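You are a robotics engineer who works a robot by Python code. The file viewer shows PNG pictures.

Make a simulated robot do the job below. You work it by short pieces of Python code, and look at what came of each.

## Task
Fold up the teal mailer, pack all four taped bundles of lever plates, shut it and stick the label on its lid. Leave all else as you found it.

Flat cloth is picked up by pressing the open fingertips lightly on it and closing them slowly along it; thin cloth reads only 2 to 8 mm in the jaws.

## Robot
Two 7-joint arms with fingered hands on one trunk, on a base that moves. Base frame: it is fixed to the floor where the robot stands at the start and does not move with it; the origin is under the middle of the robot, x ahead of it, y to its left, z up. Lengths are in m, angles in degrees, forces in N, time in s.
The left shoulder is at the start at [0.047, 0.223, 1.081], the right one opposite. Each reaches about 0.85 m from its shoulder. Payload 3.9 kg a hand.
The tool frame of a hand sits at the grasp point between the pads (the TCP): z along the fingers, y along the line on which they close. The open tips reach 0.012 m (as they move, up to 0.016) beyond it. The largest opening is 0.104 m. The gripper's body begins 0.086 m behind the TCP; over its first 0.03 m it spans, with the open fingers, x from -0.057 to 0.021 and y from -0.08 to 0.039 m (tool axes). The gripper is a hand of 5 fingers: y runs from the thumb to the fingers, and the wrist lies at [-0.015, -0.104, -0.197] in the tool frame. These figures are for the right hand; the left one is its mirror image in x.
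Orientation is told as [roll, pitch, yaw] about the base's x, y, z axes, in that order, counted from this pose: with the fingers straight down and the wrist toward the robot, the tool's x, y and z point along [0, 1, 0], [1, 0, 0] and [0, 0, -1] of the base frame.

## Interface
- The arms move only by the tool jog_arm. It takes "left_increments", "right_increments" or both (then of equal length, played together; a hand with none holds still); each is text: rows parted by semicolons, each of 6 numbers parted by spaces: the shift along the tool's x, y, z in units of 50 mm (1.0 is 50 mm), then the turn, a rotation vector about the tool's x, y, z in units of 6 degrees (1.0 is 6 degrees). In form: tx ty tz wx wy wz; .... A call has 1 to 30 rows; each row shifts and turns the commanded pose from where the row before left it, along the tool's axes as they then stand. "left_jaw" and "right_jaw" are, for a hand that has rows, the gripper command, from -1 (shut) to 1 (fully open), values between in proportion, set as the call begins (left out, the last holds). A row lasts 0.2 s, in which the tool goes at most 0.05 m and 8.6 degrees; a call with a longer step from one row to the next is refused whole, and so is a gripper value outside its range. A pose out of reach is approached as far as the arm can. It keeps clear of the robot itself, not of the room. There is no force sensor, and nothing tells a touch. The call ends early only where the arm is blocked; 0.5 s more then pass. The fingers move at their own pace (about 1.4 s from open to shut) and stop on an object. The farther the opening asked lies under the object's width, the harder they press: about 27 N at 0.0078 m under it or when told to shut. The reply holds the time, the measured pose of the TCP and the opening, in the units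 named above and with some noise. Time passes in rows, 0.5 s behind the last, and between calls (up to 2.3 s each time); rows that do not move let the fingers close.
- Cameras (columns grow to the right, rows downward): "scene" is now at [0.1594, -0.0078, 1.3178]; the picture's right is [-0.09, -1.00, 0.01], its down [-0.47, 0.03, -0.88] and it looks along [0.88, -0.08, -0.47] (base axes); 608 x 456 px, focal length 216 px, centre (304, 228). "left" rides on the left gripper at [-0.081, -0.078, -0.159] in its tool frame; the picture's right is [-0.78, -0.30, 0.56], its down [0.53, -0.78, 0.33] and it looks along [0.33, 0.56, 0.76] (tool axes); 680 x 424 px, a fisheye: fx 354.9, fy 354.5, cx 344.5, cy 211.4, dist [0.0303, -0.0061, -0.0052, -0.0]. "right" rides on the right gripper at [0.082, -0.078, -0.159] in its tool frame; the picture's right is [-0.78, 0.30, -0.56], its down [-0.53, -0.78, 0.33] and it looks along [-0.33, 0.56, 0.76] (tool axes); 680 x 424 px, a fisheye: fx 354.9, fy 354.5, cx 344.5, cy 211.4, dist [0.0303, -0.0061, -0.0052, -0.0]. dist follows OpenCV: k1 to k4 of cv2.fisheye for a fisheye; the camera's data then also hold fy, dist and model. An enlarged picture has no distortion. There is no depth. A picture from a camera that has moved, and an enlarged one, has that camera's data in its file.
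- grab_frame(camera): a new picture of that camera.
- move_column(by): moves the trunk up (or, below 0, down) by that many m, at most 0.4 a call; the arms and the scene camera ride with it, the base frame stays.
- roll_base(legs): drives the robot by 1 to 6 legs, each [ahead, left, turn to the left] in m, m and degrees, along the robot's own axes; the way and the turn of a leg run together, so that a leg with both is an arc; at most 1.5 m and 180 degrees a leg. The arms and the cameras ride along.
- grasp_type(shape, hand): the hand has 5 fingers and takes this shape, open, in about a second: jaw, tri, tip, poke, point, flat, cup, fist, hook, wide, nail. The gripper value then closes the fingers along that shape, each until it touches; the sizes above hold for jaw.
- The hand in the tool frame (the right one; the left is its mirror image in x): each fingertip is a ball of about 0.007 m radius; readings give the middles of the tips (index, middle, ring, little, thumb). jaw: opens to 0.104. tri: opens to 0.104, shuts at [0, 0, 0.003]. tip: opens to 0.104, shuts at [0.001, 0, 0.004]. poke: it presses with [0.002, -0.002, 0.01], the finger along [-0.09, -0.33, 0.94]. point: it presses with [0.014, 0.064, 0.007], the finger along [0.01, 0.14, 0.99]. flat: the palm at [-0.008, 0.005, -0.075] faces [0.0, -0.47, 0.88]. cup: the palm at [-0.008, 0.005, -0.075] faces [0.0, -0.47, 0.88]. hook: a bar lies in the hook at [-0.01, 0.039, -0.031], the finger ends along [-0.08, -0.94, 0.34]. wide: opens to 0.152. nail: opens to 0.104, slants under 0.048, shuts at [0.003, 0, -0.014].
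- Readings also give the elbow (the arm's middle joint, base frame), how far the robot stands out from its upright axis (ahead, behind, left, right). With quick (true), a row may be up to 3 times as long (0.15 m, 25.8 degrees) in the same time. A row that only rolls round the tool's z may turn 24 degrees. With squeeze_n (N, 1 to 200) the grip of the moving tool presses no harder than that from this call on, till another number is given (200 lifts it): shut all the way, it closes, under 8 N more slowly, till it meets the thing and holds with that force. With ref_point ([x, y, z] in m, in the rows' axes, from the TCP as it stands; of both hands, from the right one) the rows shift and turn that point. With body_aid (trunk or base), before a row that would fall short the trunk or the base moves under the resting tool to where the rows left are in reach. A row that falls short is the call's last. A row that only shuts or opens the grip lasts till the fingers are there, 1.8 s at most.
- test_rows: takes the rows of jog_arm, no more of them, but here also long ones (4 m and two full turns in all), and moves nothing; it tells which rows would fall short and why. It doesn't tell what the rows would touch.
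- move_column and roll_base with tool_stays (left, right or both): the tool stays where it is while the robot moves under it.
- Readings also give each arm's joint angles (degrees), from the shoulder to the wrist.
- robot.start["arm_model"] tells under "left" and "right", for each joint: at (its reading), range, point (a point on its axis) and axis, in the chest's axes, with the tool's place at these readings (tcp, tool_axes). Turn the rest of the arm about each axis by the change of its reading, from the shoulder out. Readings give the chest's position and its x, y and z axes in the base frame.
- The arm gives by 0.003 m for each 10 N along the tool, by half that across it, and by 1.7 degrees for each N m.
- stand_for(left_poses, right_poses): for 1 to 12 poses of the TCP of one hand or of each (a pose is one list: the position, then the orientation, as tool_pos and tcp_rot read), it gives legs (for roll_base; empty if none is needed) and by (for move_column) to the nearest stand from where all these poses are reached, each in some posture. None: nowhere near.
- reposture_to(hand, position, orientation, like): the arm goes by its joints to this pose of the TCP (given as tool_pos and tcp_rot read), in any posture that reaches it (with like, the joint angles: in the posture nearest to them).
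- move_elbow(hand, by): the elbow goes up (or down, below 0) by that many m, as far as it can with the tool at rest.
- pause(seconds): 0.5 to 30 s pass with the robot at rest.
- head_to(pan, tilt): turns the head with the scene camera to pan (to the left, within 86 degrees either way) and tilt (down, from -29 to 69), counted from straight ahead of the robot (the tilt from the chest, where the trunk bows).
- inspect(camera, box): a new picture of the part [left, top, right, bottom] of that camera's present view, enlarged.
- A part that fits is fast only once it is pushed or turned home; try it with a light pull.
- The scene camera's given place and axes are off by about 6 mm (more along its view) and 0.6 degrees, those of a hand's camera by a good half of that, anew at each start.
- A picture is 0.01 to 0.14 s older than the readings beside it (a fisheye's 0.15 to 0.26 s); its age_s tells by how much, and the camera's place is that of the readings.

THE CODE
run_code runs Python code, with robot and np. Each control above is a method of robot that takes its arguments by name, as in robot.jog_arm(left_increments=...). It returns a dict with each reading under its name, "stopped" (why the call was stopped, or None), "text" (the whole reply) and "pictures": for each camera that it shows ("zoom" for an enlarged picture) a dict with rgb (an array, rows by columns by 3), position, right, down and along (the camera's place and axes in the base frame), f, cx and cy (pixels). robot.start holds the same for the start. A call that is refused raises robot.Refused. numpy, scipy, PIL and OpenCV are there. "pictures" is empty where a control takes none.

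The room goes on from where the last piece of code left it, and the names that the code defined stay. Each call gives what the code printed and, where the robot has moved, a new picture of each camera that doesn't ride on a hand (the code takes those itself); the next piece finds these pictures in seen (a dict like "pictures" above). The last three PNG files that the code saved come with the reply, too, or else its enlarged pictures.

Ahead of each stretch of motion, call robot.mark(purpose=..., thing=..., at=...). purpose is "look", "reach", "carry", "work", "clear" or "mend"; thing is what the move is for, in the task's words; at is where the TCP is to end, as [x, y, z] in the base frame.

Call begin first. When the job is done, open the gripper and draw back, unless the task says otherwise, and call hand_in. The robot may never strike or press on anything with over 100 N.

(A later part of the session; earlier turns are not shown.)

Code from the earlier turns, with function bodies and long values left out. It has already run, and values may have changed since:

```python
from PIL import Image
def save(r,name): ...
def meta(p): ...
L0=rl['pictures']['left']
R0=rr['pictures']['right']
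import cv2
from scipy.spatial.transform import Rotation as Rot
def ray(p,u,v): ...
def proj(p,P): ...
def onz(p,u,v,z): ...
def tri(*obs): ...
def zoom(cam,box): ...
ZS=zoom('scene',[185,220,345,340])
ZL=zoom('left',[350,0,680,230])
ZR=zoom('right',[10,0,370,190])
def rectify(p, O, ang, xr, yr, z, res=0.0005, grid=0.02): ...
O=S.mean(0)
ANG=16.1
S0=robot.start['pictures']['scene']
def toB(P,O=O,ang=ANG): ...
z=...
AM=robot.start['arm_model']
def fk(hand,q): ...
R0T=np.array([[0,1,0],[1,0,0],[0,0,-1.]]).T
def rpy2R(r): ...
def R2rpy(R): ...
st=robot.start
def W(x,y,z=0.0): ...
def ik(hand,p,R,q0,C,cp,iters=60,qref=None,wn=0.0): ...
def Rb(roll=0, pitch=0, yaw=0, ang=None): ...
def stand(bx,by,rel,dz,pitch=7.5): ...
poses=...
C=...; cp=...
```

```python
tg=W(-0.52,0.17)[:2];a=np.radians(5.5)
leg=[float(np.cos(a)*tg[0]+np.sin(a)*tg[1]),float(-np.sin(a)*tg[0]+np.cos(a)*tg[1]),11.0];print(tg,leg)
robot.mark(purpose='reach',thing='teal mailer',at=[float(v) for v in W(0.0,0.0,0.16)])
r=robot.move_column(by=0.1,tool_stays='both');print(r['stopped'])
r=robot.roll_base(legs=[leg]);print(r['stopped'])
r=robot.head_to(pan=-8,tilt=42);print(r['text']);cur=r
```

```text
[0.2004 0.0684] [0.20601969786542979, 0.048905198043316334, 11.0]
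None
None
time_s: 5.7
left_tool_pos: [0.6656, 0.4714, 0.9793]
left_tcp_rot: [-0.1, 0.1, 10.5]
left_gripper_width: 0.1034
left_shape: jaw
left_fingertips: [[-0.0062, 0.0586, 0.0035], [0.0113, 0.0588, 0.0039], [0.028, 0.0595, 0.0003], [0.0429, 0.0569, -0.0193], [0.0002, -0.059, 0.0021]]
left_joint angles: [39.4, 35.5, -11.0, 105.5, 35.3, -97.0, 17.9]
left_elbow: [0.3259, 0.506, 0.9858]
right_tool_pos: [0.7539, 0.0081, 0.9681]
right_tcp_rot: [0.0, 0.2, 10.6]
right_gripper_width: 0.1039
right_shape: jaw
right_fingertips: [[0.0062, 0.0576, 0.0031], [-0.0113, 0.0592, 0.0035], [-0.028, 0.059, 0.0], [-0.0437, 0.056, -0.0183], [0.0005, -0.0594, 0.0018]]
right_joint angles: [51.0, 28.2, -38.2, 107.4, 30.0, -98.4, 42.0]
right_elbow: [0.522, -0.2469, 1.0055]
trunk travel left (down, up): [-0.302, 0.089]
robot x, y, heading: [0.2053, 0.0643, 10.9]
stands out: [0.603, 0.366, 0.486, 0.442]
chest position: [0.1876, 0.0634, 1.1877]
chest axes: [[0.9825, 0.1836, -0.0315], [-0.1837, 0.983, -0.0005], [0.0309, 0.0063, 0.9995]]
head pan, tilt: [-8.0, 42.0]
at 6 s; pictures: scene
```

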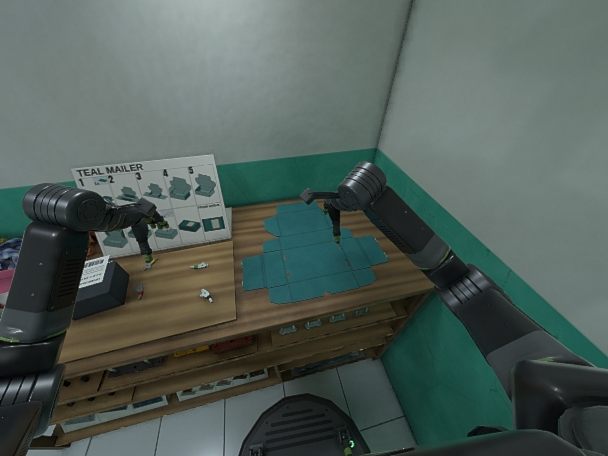

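```python
robot.mark(purpose='reach',thing='teal mailer',at=[float(v) for v in W(-0.11,-0.05,0.03)])
r=robot.grasp_type(shape='nail',hand='right');cur=r
for k in ('right_fingertips','right_gripper_width','right_shape'):print(k,r[k])
S1=robot.grab_frame(camera='scene')['pictures']['scene'];print(meta(S1))
save(zoom('scene',[85,195,235,265]),'a.png')
save(zoom('scene',[60,240,150,320]),'b.png')
L1=robot.grab_frame(camera='left')['pictures']['left'];R1=robot.grab_frame(camera='right')['pictures']['right']
Image.fromarray(np.vstack([L1['rgb'],R1['rgb']])).save('c.png')
```

```text
right_fingertips [[0.0, 0.0579, 0.0025], [-0.009, -0.0025, -0.0456], [-0.0249, -0.0074, -0.0533], [-0.036, -0.0092, -0.0551], [0.0005, -0.0594, 0.0018]]
right_gripper_width 0.0975
right_shape nail
{'position': array([0.3022, 0.0722, 1.3988]), 'right': array([ 0.0455, -0.999 ,  0.0049]), 'down': array([-0.6917, -0.035 , -0.7213]), 'along': array([ 0.7208,  0.0294, -0.6926]), 'f': 216.5, 'cx': 304.0, 'cy': 228.0, 'age_s': 0.089}
at 8 s; pictures: scene, a.png, b.png, c.png
```

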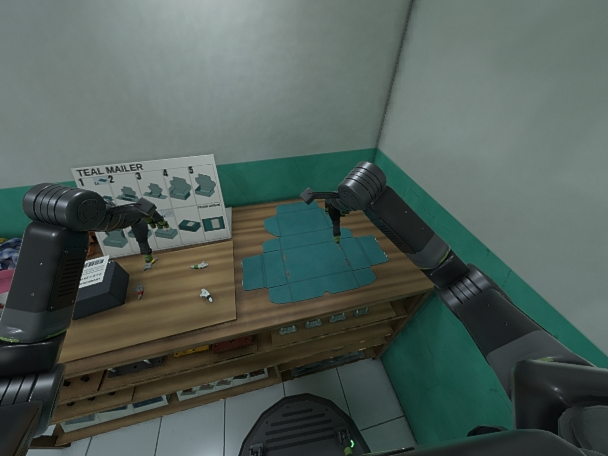

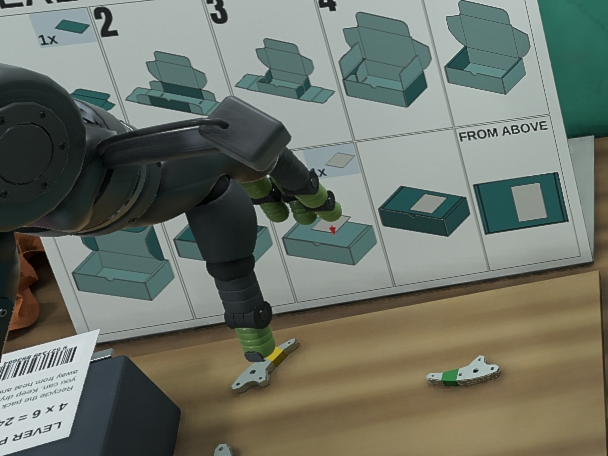

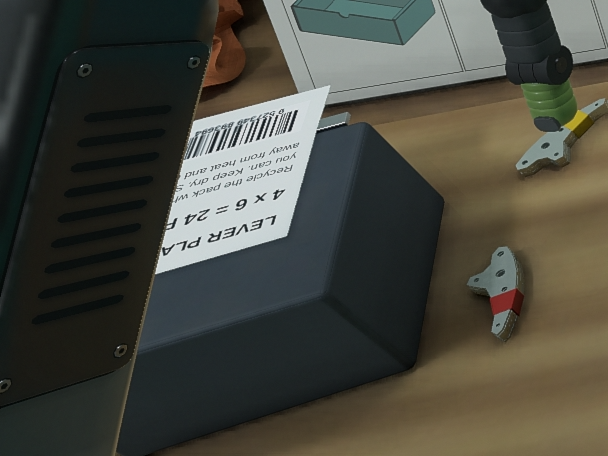

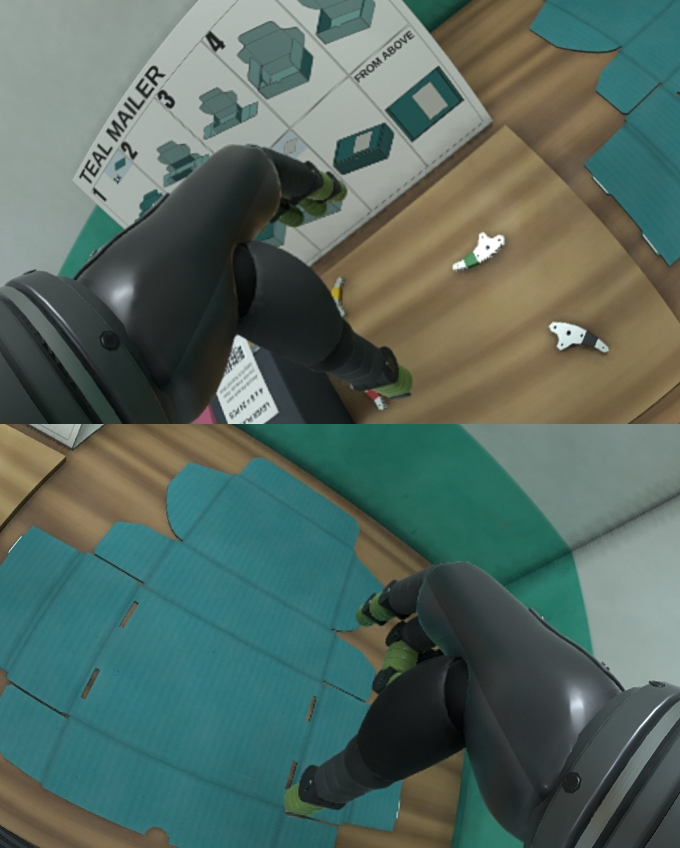

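```python
ZS1=zoom('scene',[235,195,395,315])
ZR1=zoom('right',[0,20,420,424])
ZL1=zoom('left',[500,0,680,280])
for n,z in (('a',ZS1),('b',R1),('c',L1)):
    rectify(z,O,ANG,(-0.2,0.36),(-0.3,0.3),0.816,res=0.0006).save(n+'.png')
```

```text
at 10 s; pictures: a.png, b.png, c.png
```

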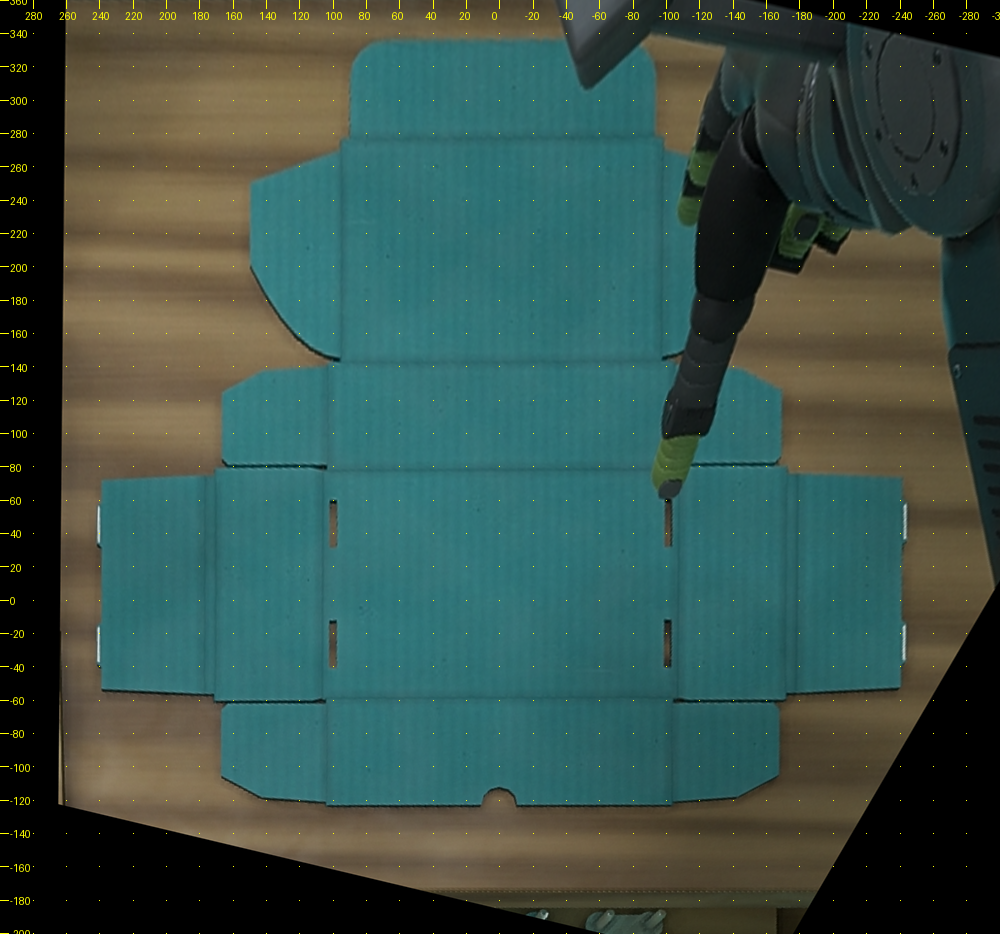

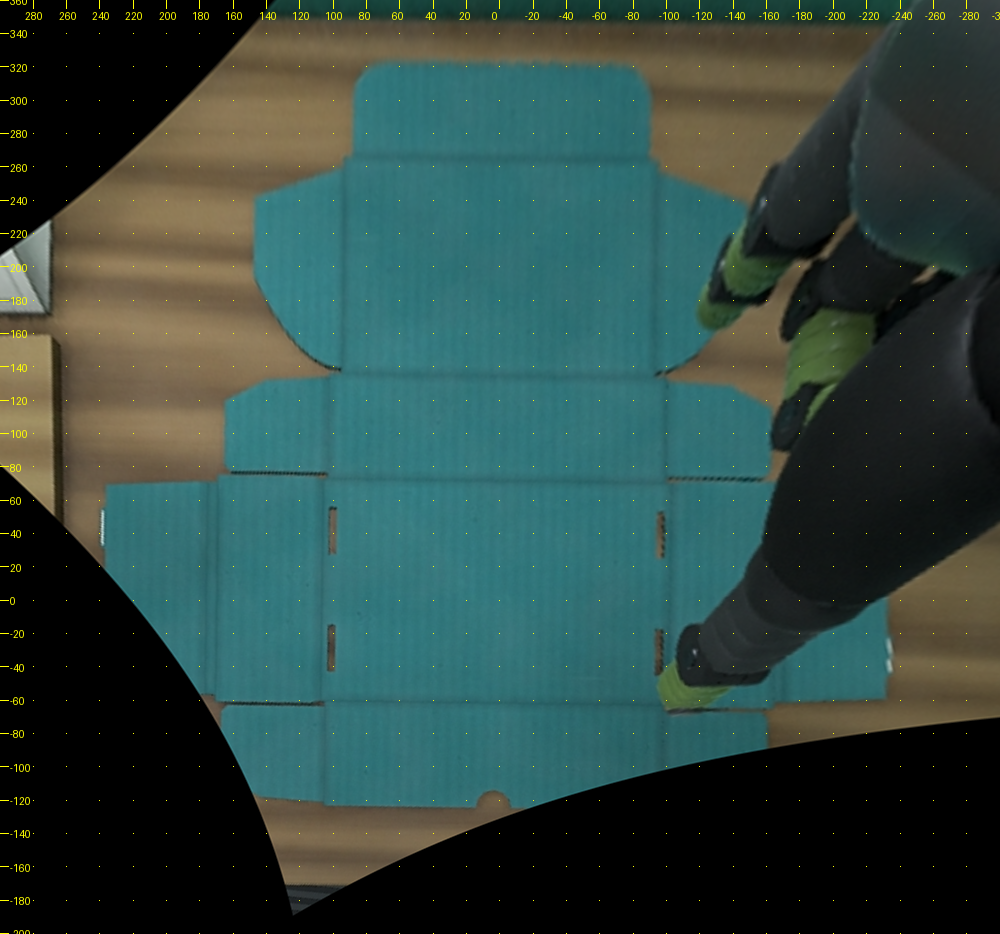

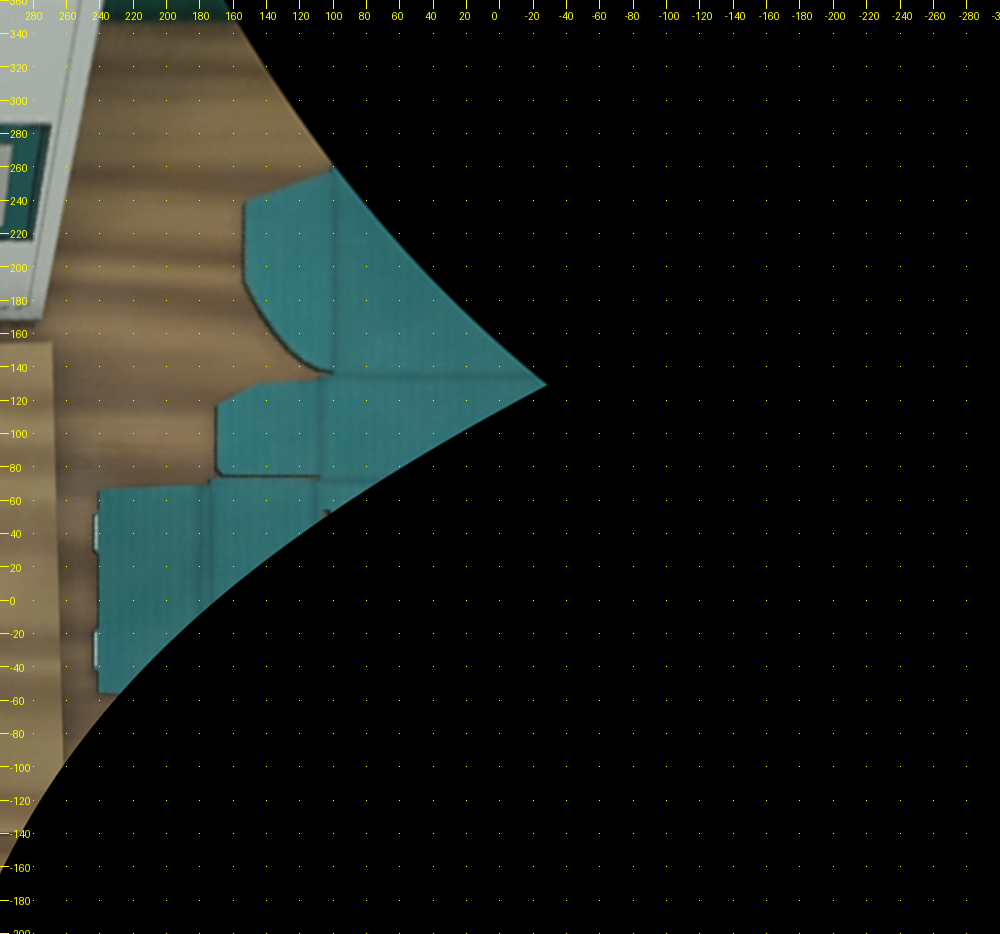

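```python
from scipy.optimize import least_squares
def teal(I):
    a=np.asarray(I).astype(np.float32); t=(a[...,1]+a[...,2])/2-a[...,0]
    m=np.percentile(t[t>20],50) if (t>20).any() else 60
    return np.clip(t/m,0,1).astype(np.float32)
RES=0.0004;XR=(-0.2,0.36);YR=(-0.3,0.3)
def rect_t(p,z=0.816): return teal(rectify(p,O,ANG,XR,YR,z,res=RES,grid=0))
def b2px(x,y): return (YR[1]-y)/RES,(XR[1]-x)/RES
def px2b(u,v): return XR[1]-v*RES,YR[1]-u*RES
# approximate features in the ZR view (bench coords)
feats=[(0.039,0.099),(-0.032,0.1),(0.036,-0.1),(-0.035,-0.099),(0.067,0.237),(-0.058,0.238),(0.06,-0.238),(-0.064,-0.236),(-0.115,0.16),(-0.118,-0.156),(-0.124,0.002),(0.122,0.157),(0.116,-0.16),(0.24,0.146),(0.237,-0.152),(0.32,0.08),(0.318,-0.088),(0.135,0.105),(0.132,-0.108)]
ref=rect_t(ZL)
off=np.array([-0.008,0.004])
def match(p,pred=(0,0),sr=45):
    T=rect_t(p);out={}
    valid=np.asarray(rectify(p,O,ANG,XR,YR,0.816,res=RES,grid=0)).sum(2)>0
    for i,(x,y) in enumerate(feats):
        u,v=b2px(x+off[0]-(0.006 if x>0.2 else 0),y+off[1]);u=int(u);v=int(v);h=45
        tp=ref[v-h:v+h+1,u-h:u+h+1]
        u0,v0=max(0,u-h-sr),max(0,v-h-sr-25)
        win=T[v0:v+h+sr+1,u0:u+h+sr+1]
        m=cv2.matchTemplate(win,tp,cv2.TM_CCOEFF_NORMED);_,s,_,(a,b)=cv2.minMaxLoc(m)
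        if not valid[v0+b:v0+b+2*h,u0+a:u0+a+2*h].all() or s<0.9 and i>3 or s<0.75: continue
        x2,y2=px2b(u0+a+h,v0+b+h);P=W(x2,y2,0.002)
        out[i]=(P,s)
    return out
views=[('scene',0,ZS),('left',0,ZL),('right',0,ZR),('scene',1,ZS1),('right',1,R1),('left',1,L1)]
obs=[]
for c,k,p in views:
    m=match(p);print(c,k,{i:round(s,2) for i,(P,s) in m.items()})
    for i,(P,s) in m.items():
        d=P-p['position'];M=np.array([p['right'],p['down'],p['along']]);obs.append((c,k,p,i,M@d/np.linalg.norm(d)))
CI={'scene':0,'left':1,'right':2}
def resid(x,obs):
    r=[];cam=x[:18].reshape(3,6);z=x[18];b=x[19:22];F=x[22:].reshape(-1,2)
    for c,k,p,i,dc in obs:
        M=np.array([p['right'],p['down'],p['along']]).T;e=cam[CI[c]]
        o=p['position']+M@e[:3];d=M@Rot.from_rotvec(e[3:]).apply(dc)
        P=o+d*(z-o[2])/d[2]
        if k==0:
            P=P+np.array([b[0]-b[2]*(P[1]-O[1]),b[1]+b[2]*(P[0]-O[0]),0])
        r+=list((P[:2]-F[i])/0.0006)
    for j,(a,bb) in enumerate([(0.005,0.007),(0.0025,0.004),(0.0025,0.004)]):
        r+=list(cam[j,:3]/a)+list(cam[j,3:]/bb)
    r+=list(b/np.array([0.005,0.005,0.005]))
    return np.array(r)
x0=np.r_[np.zeros(18),0.816,0,0,0,np.array([W(*f)[:2] for f in feats]).ravel()]
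sol=least_squares(resid,x0,args=(obs,),loss='soft_l1',x_scale=0.001)
x=sol.x;cov=np.linalg.pinv(sol.jac.T@sol.jac);sd=np.sqrt(np.diag(cov))
print(x[:18].reshape(3,6),x[18],sd[18],x[19:22],np.sqrt((sol.fun**2).mean()))
print(np.array([toB(np.r_[f,0])[:2] for f in x[22:].reshape(-1,2)]),sd[22:26])
```

```text
scene 0 {0: 0.99, 1: 1.0, 2: 0.99, 3: 0.99, 4: 1.0, 5: 1.0, 6: 1.0, 8: 1.0, 9: 1.0, 10: 1.0, 11: 1.0, 12: 1.0, 13: 1.0, 14: 1.0, 15: 1.0, 16: 1.0, 17: 1.0, 18: 1.0}
left 0 {0: 1.0, 1: 1.0, 2: 1.0, 3: 1.0, 4: 1.0, 5: 1.0, 6: 1.0, 8: 1.0, 10: 1.0, 11: 1.0, 12: 1.0, 14: 1.0, 16: 1.0, 17: 1.0, 18: 1.0}
right 0 {4: 1.0, 6: 1.0, 7: 0.99, 8: 1.0, 9: 1.0, 11: 1.0, 12: 1.0, 13: 1.0, 14: 1.0, 15: 1.0, 16: 1.0}
scene 1 {0: 0.99, 1: 0.99, 2: 0.96, 3: 0.99, 4: 1.0, 5: 1.0, 6: 1.0, 8: 1.0, 9: 1.0, 10: 1.0, 11: 1.0, 12: 1.0, 13: 1.0, 15: 1.0, 16: 0.96, 17: 1.0}
right 1 {0: 0.99, 1: 1.0, 2: 0.98, 4: 1.0, 11: 1.0, 12: 0.99, 13: 1.0, 14: 0.92, 15: 1.0, 16: 1.0, 17: 0.99, 18: 0.99}
left 1 {4: 1.0, 11: 1.0, 13: 1.0, 17: 0.99}
[[ 0.0007 -0.0009  0.0017 -0.0118  0.0018  0.0079]
 [-0.002  -0.0018 -0.0001  0.0016 -0.0023  0.0058]
 [ 0.0003 -0.0002 -0.     -0.0069  0.0007 -0.0052]] 0.8089353096012462 0.0031145371111342616 [ 0.0017  0.0016 -0.0007] 4.058271567678653
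[[ 0.0428  0.1   ]
 [-0.03    0.1018]
 [ 0.0377 -0.1034]
 [-0.0347 -0.1016]
 [ 0.073   0.2416]
 [-0.0558  0.2435]
 [ 0.0616 -0.2441]
 [-0.0645 -0.2412]
 [-0.1143  0.1639]
 [-0.1198 -0.1589]
 [-0.1258  0.0028]
 [ 0.1284  0.1591]
 [ 0.1194 -0.1647]
 [ 0.2432  0.147 ]
 [ 0.2376 -0.1573]
 [ 0.3244  0.0787]
 [ 0.3208 -0.0931]
 [ 0.1413  0.1054]
 [ 0.1363 -0.1119]] [0.0021 0.002  0.0018 0.002 ]
at 10 s; pictures: none, as the robot has not moved
```

```python
res=sol.fun[:2*len(obs)].reshape(-1,2)*0.6
for (c,k,p,i,dc),r_ in zip(obs,res):
    if np.abs(r_).max()>1.0: print(c,k,i,r_.round(1))
obs2=[o for o,r_ in zip(obs,res) if np.abs(r_).max()<2.5]
sol=least_squares(resid,x,args=(obs2,),loss='soft_l1',x_scale=0.001)
x=sol.x;cov=np.linalg.pinv(sol.jac.T@sol.jac);sd=np.sqrt(np.diag(cov))
print(x[:18].reshape(3,6),x[18],sd[18],x[19:22],np.sqrt((sol.fun**2).mean()))
CAL={c:x[:18].reshape(3,6)[j].copy() for c,j in CI.items()}
def cal(p,c):
    M=np.array([p['right'],p['down'],p['along']]).T;u,_,vt=np.linalg.svd(M);M=u@vt;e=CAL[c];q=dict(p)
    q['position']=p['position']+M@e[:3];M2=M@Rot.from_rotvec(e[3:]).as_matrix()
    q['right'],q['down'],q['along']=M2.T;return q
rectify(cal(ZS1,'scene'),O,ANG,(-0.2,0.36),(-0.3,0.3),x[18],res=0.0006).save('a.png')
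```

```text
right 0 8 [0.7 2.6]
scene 1 10 [-27.6  14.3]
scene 1 15 [1.  0.9]
scene 1 16 [-1.8 -1.5]
right 1 4 [-0.3 -1.3]
right 1 13 [-1.  -1.1]
right 1 14 [0.4 2. ]
right 1 15 [-1.5 -0.8]
right 1 17 [-0.1 -1.3]
left 1 11 [1.7 0.3]
left 1 13 [2. 1.]
left 1 17 [1.9 0.5]
[[ 0.0013 -0.0001  0.0007 -0.0115  0.0016  0.0078]
 [-0.0019 -0.0013  0.0004  0.0013 -0.0022  0.0056]
 [ 0.0006 -0.0002  0.0003 -0.0079  0.0003 -0.0055]] 0.8071546014209289 0.0031216291596124143 [ 0.0015  0.0011 -0.0006] 0.8785348360508104
at 10 s; pictures: a.png
```

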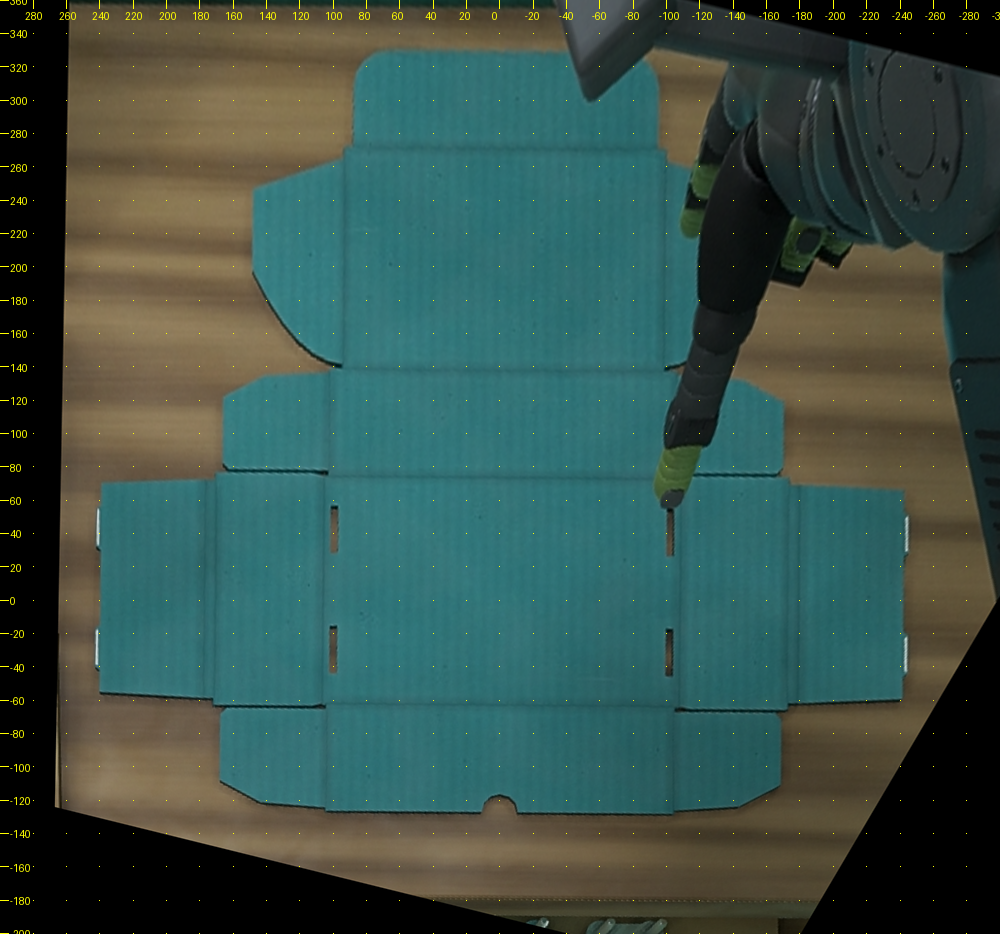

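```python
from scipy.interpolate import PchipInterpolator
from scipy.spatial.transform import Slerp
O=W(0.0055,-0.001);ANG=15.7;ZT=0.805
def W(x,y,z=0.0):
    c,s=np.cos(np.radians(ANG)),np.sin(np.radians(ANG)); return np.array([O[0]+c*x-s*y,O[1]+s*x+c*y,ZT+z])
def B(P):
    c,s=np.cos(np.radians(ANG)),np.sin(np.radians(ANG)); d=np.array(P)[:2]-O[:2]
    return np.array([c*d[0]+s*d[1],-s*d[0]+c*d[1],P[2]-ZT])
def meas(h,r=None):
    r=r or cur; return np.array(r[h+'_tool_pos']),rpy2R(r[h+'_tcp_rot'])
cmd={h:meas(h) for h in('left','right')}
def sync(*hs):
    for h in hs: cmd[h]=meas(h)
def path(h,wps,v=0.04,w=7.5,n=None,start=None):
    P=[start or cmd[h]]+list(wps);s=[0]
    vs=v if isinstance(v,(list,tuple)) else [v]*len(wps)
    for a,b,vv in zip(P[:-1],P[1:],vs):
        s.append(s[-1]+max(np.linalg.norm(b[0]-a[0])/vv,np.degrees(Rot.from_matrix(a[1].T@b[1]).magnitude())/w,1e-3))
    s=np.array(s);N=n or int(np.ceil(s[-1]+ (1 if s[-1]>1.5 else 0)))
    wt=np.ones(N)
    if N>2: wt[0]=wt[-1]=0.5
    t=np.minimum(np.cumsum(wt)/wt.sum()*s[-1],s[-1])
    pos=PchipInterpolator(s,np.array([p for p,_ in P]))(t);rs=Slerp(s,Rot.from_matrix([R for _,R in P]))(t).as_matrix()
    return list(zip(pos,rs))
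def torows(h,poses):
    p,R=cmd[h];out=[]
    for q,T in poses:
        out.append(np.r_[R.T@(q-p)/0.05,np.degrees(Rot.from_matrix(R.T@T).as_rotvec())/6]);p,R=q,T
    return '; '.join(' '.join('%.5f'%v for v in r) for r in out)
def chest(): return np.array(cur['chest axes']).T,np.array(cur['chest position'])
def sim(h,poses):
    C,cp=chest();u,_,vt=np.linalg.svd(C);C=u@vt;q=cur[h+'_joint angles'];E=[];Q=[];er=[]
    for p,R in poses:
        q,e,el=ik(h,p,R,q,C,cp);E.append(B(el));Q.append(q);er.append(e)
    print(h,'n',len(poses),'end q',np.round(Q[-1]),'maxerr %.4f'%max(er),'q6min',np.round(np.min(Q,0)[5]),'elbow Y min %.3f'%np.min(E,0)[1],'z min %.3f'%np.min(E,0)[2])
def show():
    for h in('left','right'):
        p,R=meas(h);print(h,'B',B(p),'err mm',((B(p)-B(cmd[h][0]))*1000).round(1),'deg %.1f'%np.degrees(Rot.from_matrix(R.T@cmd[h][1]).magnitude()),'w',cur[h+'_gripper_width'],'q',cur[h+'_joint angles'],'elb',B(cur[h+'_elbow']).round(2))
def run(left=None,right=None,test=False,quiet=False,**kw):
    global cur
    pl={h:list(p) for h,p in(('left',left),('right',right)) if p is not None}
    N=max(len(p) for p in pl.values())
    for h in pl: pl[h]+= [pl[h][-1] if pl[h] else cmd[h]]*(N-len(pl[h]))
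    if test:
        for h in pl: sim(h,pl[h])
        r=robot.test_rows(**{h+'_increments':torows(h,pl[h][:30]) for h in pl});print(r['text'][:600]);return
    for i in range(0,N,30):
        a={h+'_increments':torows(h,pl[h][i:i+30]) for h in pl}
        cur=robot.jog_arm(**a,**kw)
        for h in pl: cmd[h]=pl[h][i:i+30][-1]
        if cur['stopped']:
            print('STOPPED',cur['stopped']);print(cur['text'][:500]);break
    if not quiet: show()
    return cur
def hold(h,n): return [cmd[h]]*n
def mark(purpose,thing,at): robot.mark(purpose=purpose,thing=thing,at=[float(v) for v in at])
def cam(c): return cal(robot.grab_frame(camera=c)['pictures'][c],c)
def zc(c,box): return cal(zoom(c,box),c)
def zat(c,P,half=0.06):
    p=cam(c);u,v=proj(p,P)[0];d=np.linalg.norm(np.array(P)-p['position']);H,Wd=p['rgb'].shape[:2]
    r=half/d*p['f']
    if c=='scene':
        zz=(np.array(P)-p['position'])@p['along'];r=half/zz*p['f'];rx=r*4/3
    else: rx=r
    return zc(c,[max(0,u-rx),max(0,v-r),min(Wd,u+rx),min(H,v+r)])
def tips(h):
    p,R=meas(h);return np.array([p+R@np.array(t) for t in cur[h+'_fingertips']])
pl=path('left',[(W(0.0,0.2,0.12),Rb(0,0,-55)),(W(0.0,0.045,0.045),Rb(0,0,-90))])
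pr=path('right',[(W(-0.125,-0.05,0.04),Rb(0,0,0))],n=len(pl))
run(pl,pr,test=True)
```

```text
left n 13 end q [ 54.  -1. -41.  59.  59. -77. -49.] maxerr 0.0000 q6min -96.0 elbow Y min 0.339 z min 0.163
right n 13 end q [ 25.  42. -40. 125.  22. -83.  47.] maxerr 0.0001 q6min -98.0 elbow Y min -0.278 z min 0.155
every row is in reach
left fingertips at the last pose, as now bent (base frame): [[0.75, 0.035, 0.848], [0.766, 0.039, 0.847], [0.783, 0.042, 0.851], [0.797, 0.049, 0.87], [0.724, 0.149, 0.849]]
right fingertips at the last pose, as now bent (base frame): [[0.701, -0.016, 0.844], [0.643, -0.042, 0.893], [0.645, -0.058, 0.901], [0.647, -0.069, 0.908], [0.587, -0.048, 0.845]]
at 12 s; pictures: scene
```

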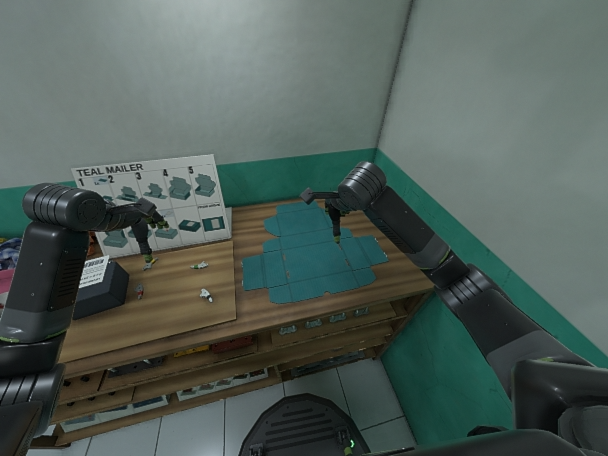

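```python
C,cp=chest()
for h in('left','right'):
    p,R=meas(h);q=np.array(st[h+'_joint angles'])
    for a in np.linspace(0.1,0,6):
        q,e,el=ik(h,p+[0,0,a],R,q,C,cp)
    print(h,q.round(1),cur[h+'_joint angles'],B(cur[h+'_elbow']))
z=zc('scene',[330,330,450,420]);save(z,'a.png');ZW=z
z=zc('scene',[380,240,460,320]);save(z,'b.png');ZW2=z
S1c=cal(S1,'scene');S0c=cal(S0,'scene')
print([B(onz(S1c,u,v,0)) for u,v in[(381,360),(410,435)]],B(onz(S1c,434,287,ZT)),B(onz(S0c,322,219,ZT)))
```

```text
left [ 39.7  35.6 -11.4 104.7  35.4 -96.5  17.7] [39.4, 35.6, -11.0, 105.5, 35.3, -97.0, 17.9] [-0.2874  0.5546  0.1808]
right [ 51.   28.1 -38.4 106.9  29.7 -98.   41.8] [51.0, 28.2, -38.2, 107.4, 30.0, -98.4, 42.0] [-0.3024 -0.2233  0.2005]
[array([-0.187 , -0.3666, -0.805 ]), array([-0.5003, -0.3503, -0.805 ])] [-0.1834 -0.3261  0.    ] [ 0.3562 -0.3638  0.    ]
at 14 s; pictures: a.png, b.png
```

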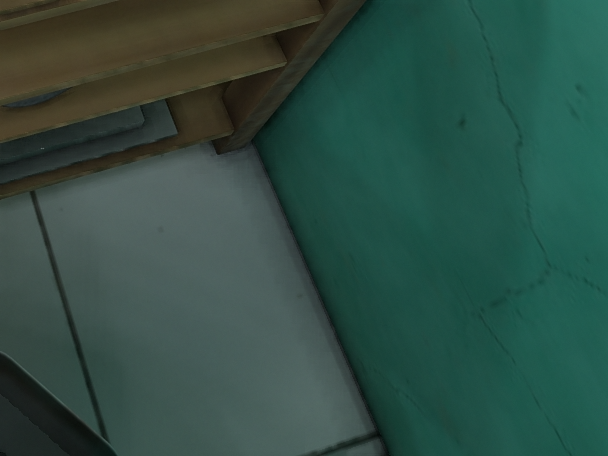

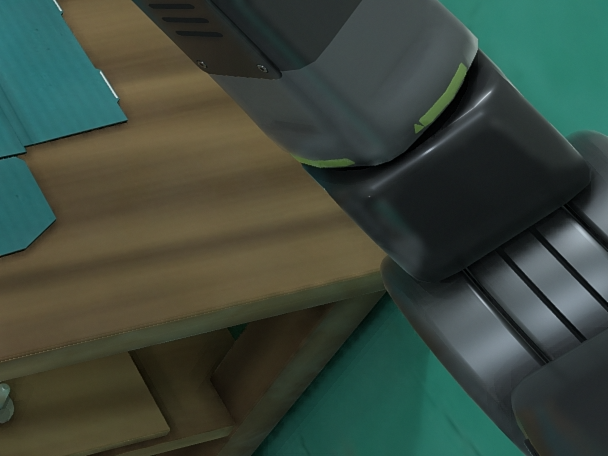

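```python
print(B(onz(ZW,255,143,0)),B(onz(ZW,388,455,0)))
def swivel(h,q,dz):
    C,cp=chest();q=np.array(q,float);t,T,P,A=fk(h,q);p=C@t+cp;R=C@T;z0=(C@P[3]+cp)[2]
    for it in range(200):
        t,T,P,A=fk(h,q);z=(C@P[3]+cp)[2]
        if abs(z-z0)>=abs(dz):break
        J=np.vstack([np.cross(A,t-P).T,A.T]);n=np.linalg.svd(J)[2][-1]
        z2=(C@fk(h,q+n*0.5)[2][3]+cp)[2]
        q=q+n*(1 if (z2-z)*dz>0 else -1)
        q,_,_=ik(h,p,R,q,C,cp)
    return q
sv=cur['right_joint angles']
for dz in(-0.03,-0.05):
    cur['right_joint angles']=swivel('right',sv,dz);print(cur['right_joint angles']);sim('right',pr)
cur['right_joint angles']=sv
```

```text
[-0.1781 -0.3671 -0.805 ] [-0.4492 -0.3647 -0.805 ]
[  45.6766   20.8747  -28.8112  107.404    22.1702 -102.568    33.3684]
right n 13 end q [ 17.  33. -29. 125.  17. -87.  36.] maxerr 0.0001 q6min -102.0 elbow Y min -0.236 z min 0.115
[  42.3464   14.1604  -21.7441  107.4062   15.0144 -105.1288   25.5667]
right n 13 end q [ 12.  24. -21. 125.  13. -90.  26.] maxerr 0.0001 q6min -104.0 elbow Y min -0.193 z min 0.088
at 14 s; pictures: none, as the robot has not moved
```

```python
mark('reach','teal mailer',W(-0.125,-0.05,0.04))
cur=robot.move_elbow(hand='right',by=-0.03);print(cur['stopped'])
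cur=robot.grasp_type(shape='poke',hand='left');print(cur['left_fingertips'])
show()
run(pl,pr,right_jaw=-0.3)
print(cur['right_fingertips'],cur['left_fingertips'])
L2=cam('left');R2=cam('right')
Image.fromarray(np.vstack([L2['rgb'],R2['rgb']])).save('c.png')
```

```text
None
[[-0.002, 0.0041, 0.0052], [0.0093, -0.002, -0.0418], [0.025, -0.0066, -0.0502], [0.0385, -0.0082, -0.0561], [-0.0113, -0.0004, -0.0381]]
left B [0.03   0.4294 0.1744] err mm [-0.1  0.   0.1] deg 0.0 w 0.0 q [39.5, 35.6, -11.0, 105.5, 35.3, -97.0, 18.0] elb [-0.29  0.55  0.18]
right B [-0.0102 -0.0405  0.1632] err mm [0.  0.1 0.1] deg 0.1 w 0.0975 q [46.6, 22.3, -30.5, 107.4, 23.7, -101.9, 35.0] elb [-0.3  -0.2   0.18]
left B [-0.0008  0.045   0.0457] err mm [-0.8  0.   0.7] deg 0.4 w 0.0 q [55.3, 0.1, -44.1, 60.1, 61.6, -76.1, -47.1] elb [-0.21  0.35  0.2 ]
right B [-0.1242 -0.0496  0.0402] err mm [0.8 0.4 0.2] deg 0.4 w 0.0366 q [18.1, 34.0, -30.6, 125.3, 18.3, -87.2, 37.8] elb [-0.44 -0.24  0.12]
[[0.0017, 0.0255, -0.014], [-0.0091, -0.004, -0.0469], [-0.0254, -0.0066, -0.0554], [-0.0362, -0.008, -0.0626], [0.0018, -0.0259, -0.0143]] [[-0.002, -0.0003, 0.0031], [0.0083, -0.0045, -0.0465], [0.0244, -0.0068, -0.0546], [0.0379, -0.0078, -0.0608], [-0.0063, -0.0023, -0.0408]]
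at 21 s; pictures: scene, c.png
```

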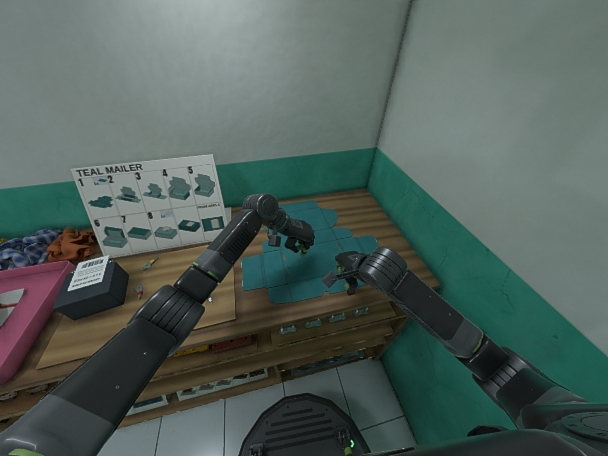

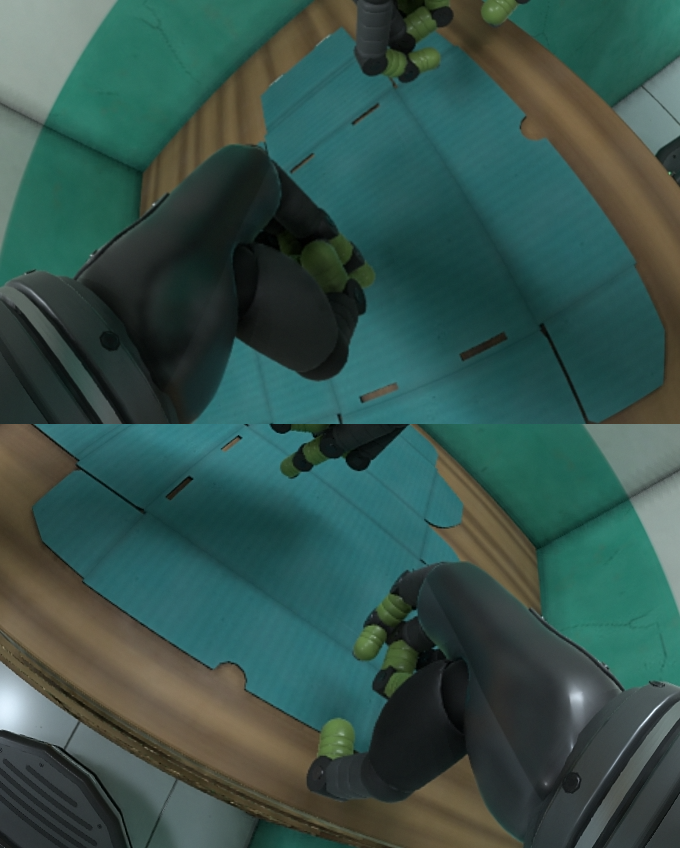

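```python
ZC=zc('scene',[80,205,235,260]);save(ZC,'a.png')
ZN=zc('left',[345,0,545,100]);save(ZN,'b.png')
ZN2=zc('right',[285,195,415,385]);save(ZN2,'c.png')
ZCF=zc('scene',[195,205,235,240]);ZD=zc('scene',[50,245,140,320])
```

```text
at 21 s; pictures: a.png, b.png, c.png
```

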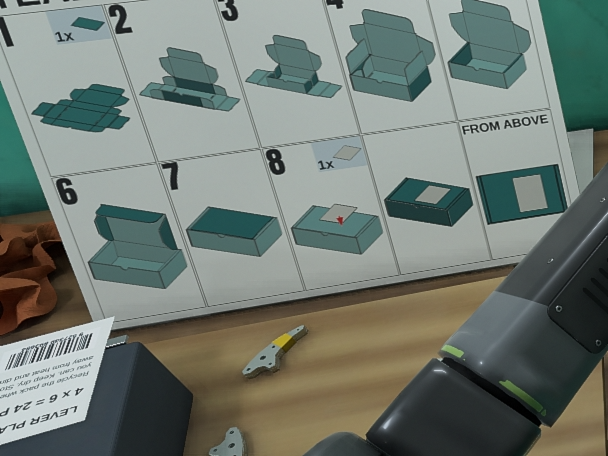

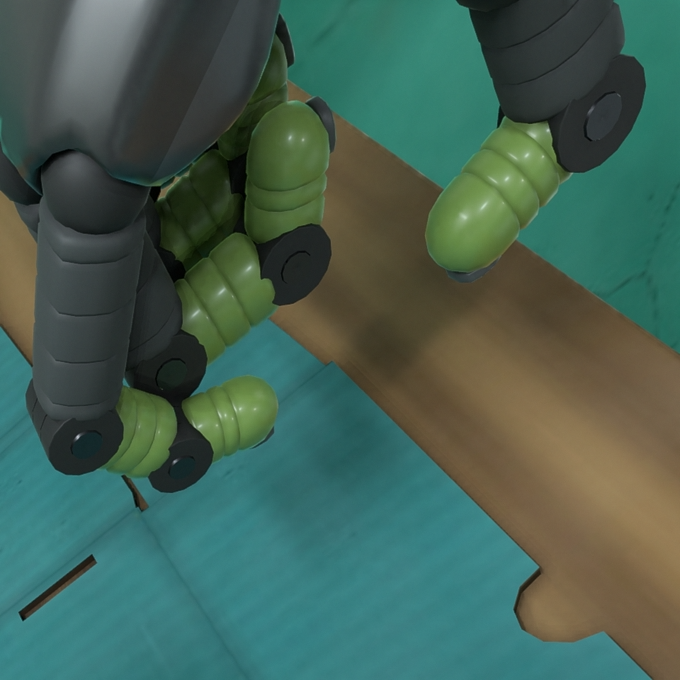

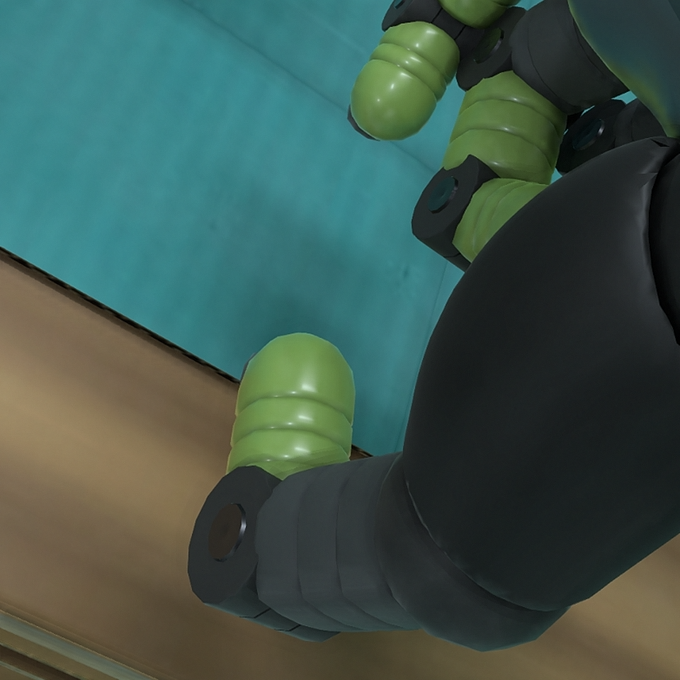

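```python
def uncal(p,c):
    M2=np.array([p['right'],p['down'],p['along']]).T;e=CAL[c];M=M2@Rot.from_rotvec(e[3:]).as_matrix().T;q=dict(p)
    q['position']=p['position']-M@e[:3];q['right'],q['down'],q['along']=M.T;return q
Zp=0.807
def rect_t(p): return teal(rectify(p,O,ANG,XR,YR,Zp,res=RES,grid=0))
feats=[(0.036,0.1),(-0.036,0.1),(0.036,-0.1),(-0.036,-0.1),(0.063,0.24),(-0.063,0.24),(0.063,-0.24),(-0.063,-0.24),(-0.12,0.16),(-0.12,-0.16),(-0.126,0.0),(0.122,0.16),(0.122,-0.16),(0.24,0.148),(0.24,-0.148),(0.32,0.085),(0.32,-0.085),(0.135,0.105),(0.135,-0.105),(-0.068,0.172),(-0.068,-0.172),(-0.13,0.1),(-0.13,-0.1)]
ref=rect_t(cal(ZL,'left'))
def match(p,sr=10,h=40):
    T=rect_t(p);out={};I=np.asarray(rectify(p,O,ANG,XR,YR,Zp,res=RES,grid=0)).astype(int)
    valid=I.sum(2)>0
    for i,(x,y) in enumerate(feats):
        u,v=b2px(x,y);u=int(u);v=int(v)
        tp=ref[v-h:v+h+1,u-h:u+h+1];u0,v0=u-h-sr,v-h-sr
        if not valid[v0:v+h+sr+1,u0:u+h+sr+1].all():continue
        m=cv2.matchTemplate(T[v0:v+h+sr+1,u0:u+h+sr+1],tp,cv2.TM_CCOEFF_NORMED);_,s,_,(a,b)=cv2.minMaxLoc(m)
        if s<0.93 or min(a,b)==0 or max(a,b)==2*sr: continue
        x2,y2=px2b(u0+a+h,v0+b+h);out[i]=(W(x2,y2,Zp-ZT),s)
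    return out
ZS2=zc('scene',[235,195,395,315])
views=[('scene',0,cal(ZS,'scene')),('left',0,cal(ZL,'left')),('right',0,cal(ZR,'right')),('scene',1,cal(ZS1,'scene')),('right',1,cal(R1,'right')),('left',1,cal(L1,'left')),('left',1,L2),('right',1,R2)]
obs=[]
for c,k,p in views:
    m=match(p);print(c,k,list(m));pu=uncal(p,c)
    for i,(P,s) in m.items():
        d=P-p['position'];M=np.array([p['right'],p['down'],p['along']]);obs.append((c,k,pu,i,M@d/np.linalg.norm(d)))
tr=tips('right');tl=tips('left')
fo=[('right',ZN2,301,387,tr[4]),('right',ZN2,393,100,tr[0]),('left',ZN,466,232,tr[4]),('left',ZN,247,408,tr[0])]
for c,p,u,v,P in fo: print(c,(u,v),proj(p,P))
x0=np.r_[np.array([CAL[c] for c in CI]).ravel(),0.807,0,0,0,np.array([W(*f)[:2] for f in feats]).ravel()]
sol=least_squares(resid,x0,args=(obs,),loss='soft_l1',x_scale=0.001)
x=sol.x;cov=np.linalg.pinv(sol.jac.T@sol.jac);sd=np.sqrt(np.diag(cov))
print(x[:18].reshape(3,6),x[18],sd[18],x[19:22],np.sqrt((sol.fun**2).mean()))
print(np.array([B(np.r_[f,0])[:2] for f in x[22:].reshape(-1,2)])-np.array(feats))
```

```text
scene 0 [0, 1, 2, 3, 4, 5, 6, 8, 9, 10, 11, 12, 13, 14, 15, 16, 17, 18, 20, 21, 22]
left 0 [0, 1, 2, 3, 4, 5, 6, 8, 10, 11, 12, 14, 16, 17, 18, 19, 20, 21, 22]
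right 0 [4, 6, 7, 9, 11, 12, 13, 14, 15, 16, 20, 22]
scene 1 [0, 1, 3, 4, 5, 6, 8, 9, 10, 11, 12, 13, 15, 17, 19, 20, 21, 22]
right 1 [0, 1, 2, 4, 11, 12, 13, 14, 15, 16, 17, 18, 21]
left 1 [4, 11, 13, 17]
left 1 [1, 3, 6, 7, 10, 21]
right 1 [0, 1, 10, 14, 16, 18, 19, 21]
right (301, 387) [[290.393  399.4225]]
right (393, 100) [[386.4591 110.5773]]
left (466, 232) [[456.9356 244.4306]]
left (247, 408) [[231.8329 426.4934]]
[[-0.0008  0.0026  0.0014 -0.0118  0.0059  0.0116]
 [-0.002  -0.0009  0.0028  0.0034  0.0001  0.0107]
 [-0.0005  0.0027  0.0021 -0.0084 -0.     -0.002 ]] 0.8044259346289755 0.0014280489332866675 [0.0002 0.0012 0.0001] 0.827048795961668
[[ 0.0007  0.0008]
 [ 0.0011  0.0012]
 [-0.0005  0.0003]
 [ 0.      0.0007]
 [ 0.002   0.0003]
 [ 0.002   0.0009]
 [-0.0008  0.0002]
 [-0.      0.0007]
 [ 0.0014  0.0016]
 [-0.0002  0.0018]
 [ 0.0005  0.002 ]
 [ 0.0012  0.0003]
 [-0.0008  0.0004]
 [ 0.0003 -0.001 ]
 [-0.0013 -0.0001]
 [-0.0002 -0.0013]
 [-0.0011 -0.0008]
 [ 0.0007 -0.0004]
 [-0.0004  0.    ]
 [ 0.0013  0.0012]
 [-0.0006  0.0014]
 [ 0.001   0.0018]
 [ 0.      0.0012]]
at 21 s; pictures: 049_zoom.png
```

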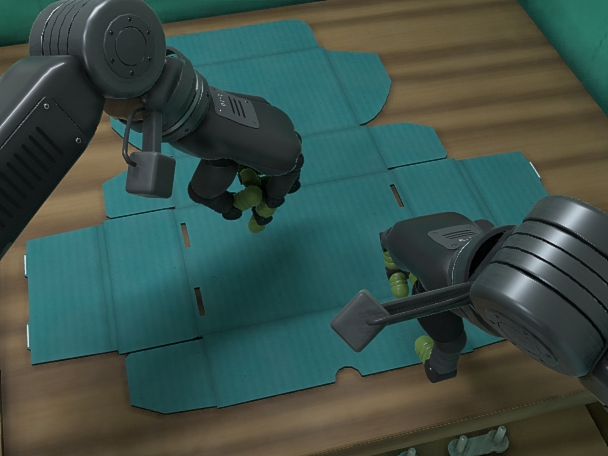

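```python
fobs=[]
for c,p,u,v,P in fo:
    o,d=ray(p,u,v);M=np.array([p['right'],p['down'],p['along']]);fobs.append((c,uncal(p,c),M@d,P))
def resid2(x,obs):
    r=list(resid(x,obs));cam_=x[:18].reshape(3,6)
    for c,p,dc,P in fobs:
        M=np.array([p['right'],p['down'],p['along']]).T;e=cam_[CI[c]]
        o=p['position']+M@e[:3];d=M@Rot.from_rotvec(e[3:]).apply(dc)
        r+=list(np.cross(d,P-o)/0.0008)
    return np.array(r)
sol=least_squares(resid2,x,args=(obs,),loss='soft_l1',x_scale=0.001)
x=sol.x;cov=np.linalg.pinv(sol.jac.T@sol.jac);sd=np.sqrt(np.diag(cov))
print(x[:18].reshape(3,6),x[18],sd[18],x[19:22],np.sqrt((sol.fun**2).mean()),sol.fun[-12:]*0.8)
D=np.array([B(np.r_[f,0])[:2] for f in x[22:].reshape(-1,2)])-np.array(feats);print(D.mean(0))
CAL={c:x[:18].reshape(3,6)[j].copy() for c,j in CI.items()}
L2=cam('left');R2=cam('right')
a=rectify(R2,O,ANG,(-0.16,0.1),(-0.12,0.2),x[18],res=0.0004,grid=0.01);b=rectify(L2,O,ANG,(-0.16,0.1),(-0.12,0.2),x[18],res=0.0004,grid=0.01)
Image.fromarray(np.vstack([np.asarray(a),np.asarray(b)])).save('a.png')
```

```text
[[-0.0004  0.0017  0.001  -0.0124  0.0045  0.0105]
 [-0.0028 -0.0004  0.003   0.0028  0.0004  0.0091]
 [-0.0004  0.0021  0.0023 -0.0075 -0.0005 -0.0033]] 0.8042986253361073 0.0008971031660325177 [0.0003 0.0009 0.    ] 0.8490073620309408 [ 0.174   0.3312 -0.0539  0.0578 -0.3643  0.1679 -0.2811 -0.3662  0.4869  0.5518 -1.9592  2.2666]
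[0.0011 0.001 ]
at 21 s; pictures: a.png
```

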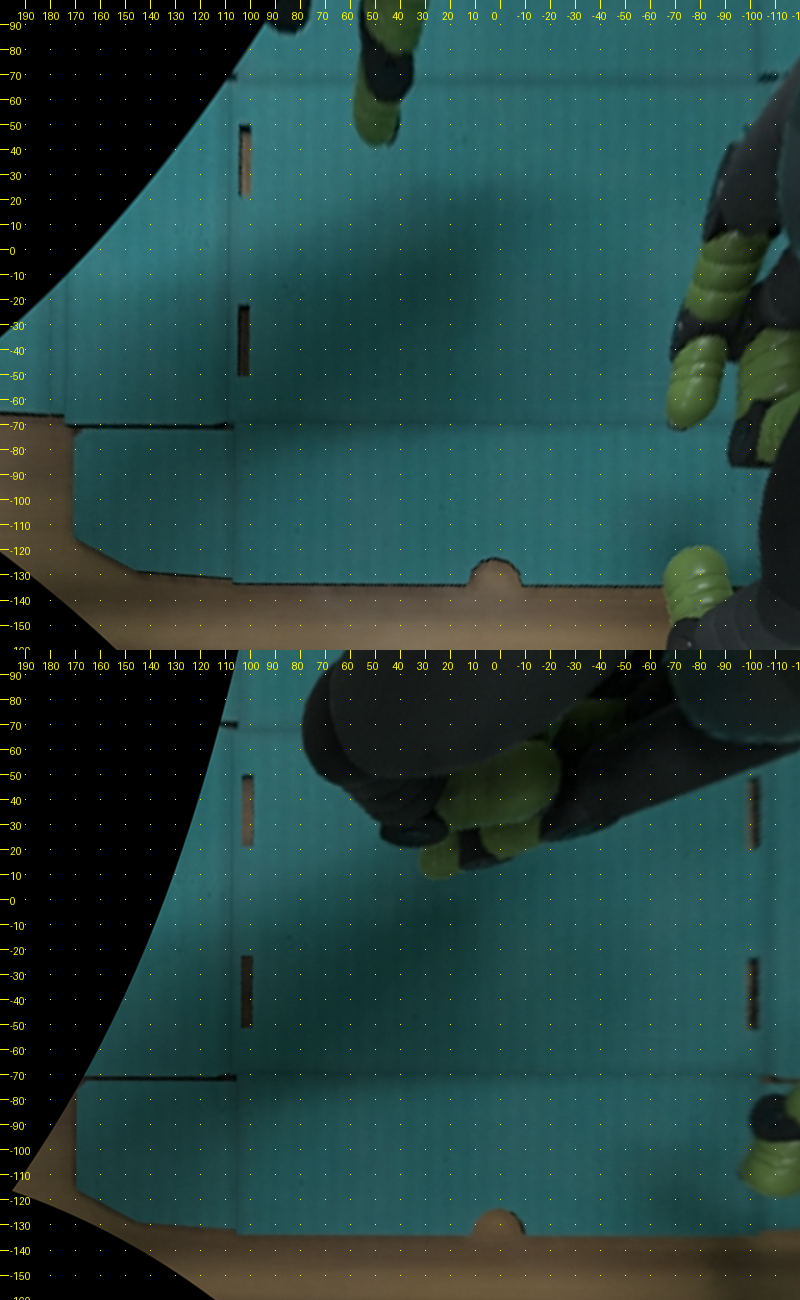

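```python
O=W(-0.0015,0.001);ZT=0.802
ZN=zc('left',[345,0,545,100]);ZN2=zc('right',[285,195,415,385])
p,R=meas('right')
def tool(P,h='right'):
    p,R=meas(h);return R.T@(P-p)
X,e=tri((ZN,604,116),(ZN2,229,530));print('thumb IP',tool(X),e)
X,e=tri((ZN,466,232),(ZN2,301,387));print('thumb ball',tool(X),e)
X,e=tri((ZN,247,408),(ZN2,393,100));print('index ball',tool(X),e)
def onplane(pp,u,v,P0,n):
    o,d=ray(pp,u,v);return o+d*((P0-o)@n)/(d@n)
for name,u,v,xx in [('index DIP',183,466,0.0017+0.0075),('index PIP',86,443,0.0017+0.0085),('thumb nail corner',462,281,0.006),('thumb nail back',497,265,0.006),('index nail',270,436,0.006)]:
    print(name,tool(onplane(ZN,u,v,p+R@[xx,0,0],R[:,0])))
a=zc('left',[470,0,530,40]);b=zc('left',[370,35,450,95])
Image.fromarray(np.hstack([a['rgb'],b['rgb']])).save('a.png')
a=zat('scene',tips('right')[4],0.04);save(a,'b.png')
```

```text
thumb IP [ 0.0092 -0.0489 -0.0215] [0.0004, 0.0004]
thumb ball [ 0.0022 -0.026  -0.0147] [0.0005, 0.0005]
index ball [ 0.0035  0.0229 -0.0162] [0.0005, 0.0005]
index DIP [ 0.0092  0.0395 -0.0194]
index PIP [ 0.0102  0.0521 -0.0405]
thumb nail corner [ 0.006  -0.0221 -0.0083]
thumb nail back [ 0.006  -0.0289 -0.0059]
index nail [ 0.006   0.0216 -0.0077]
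at 21 s; pictures: a.png, b.png
```

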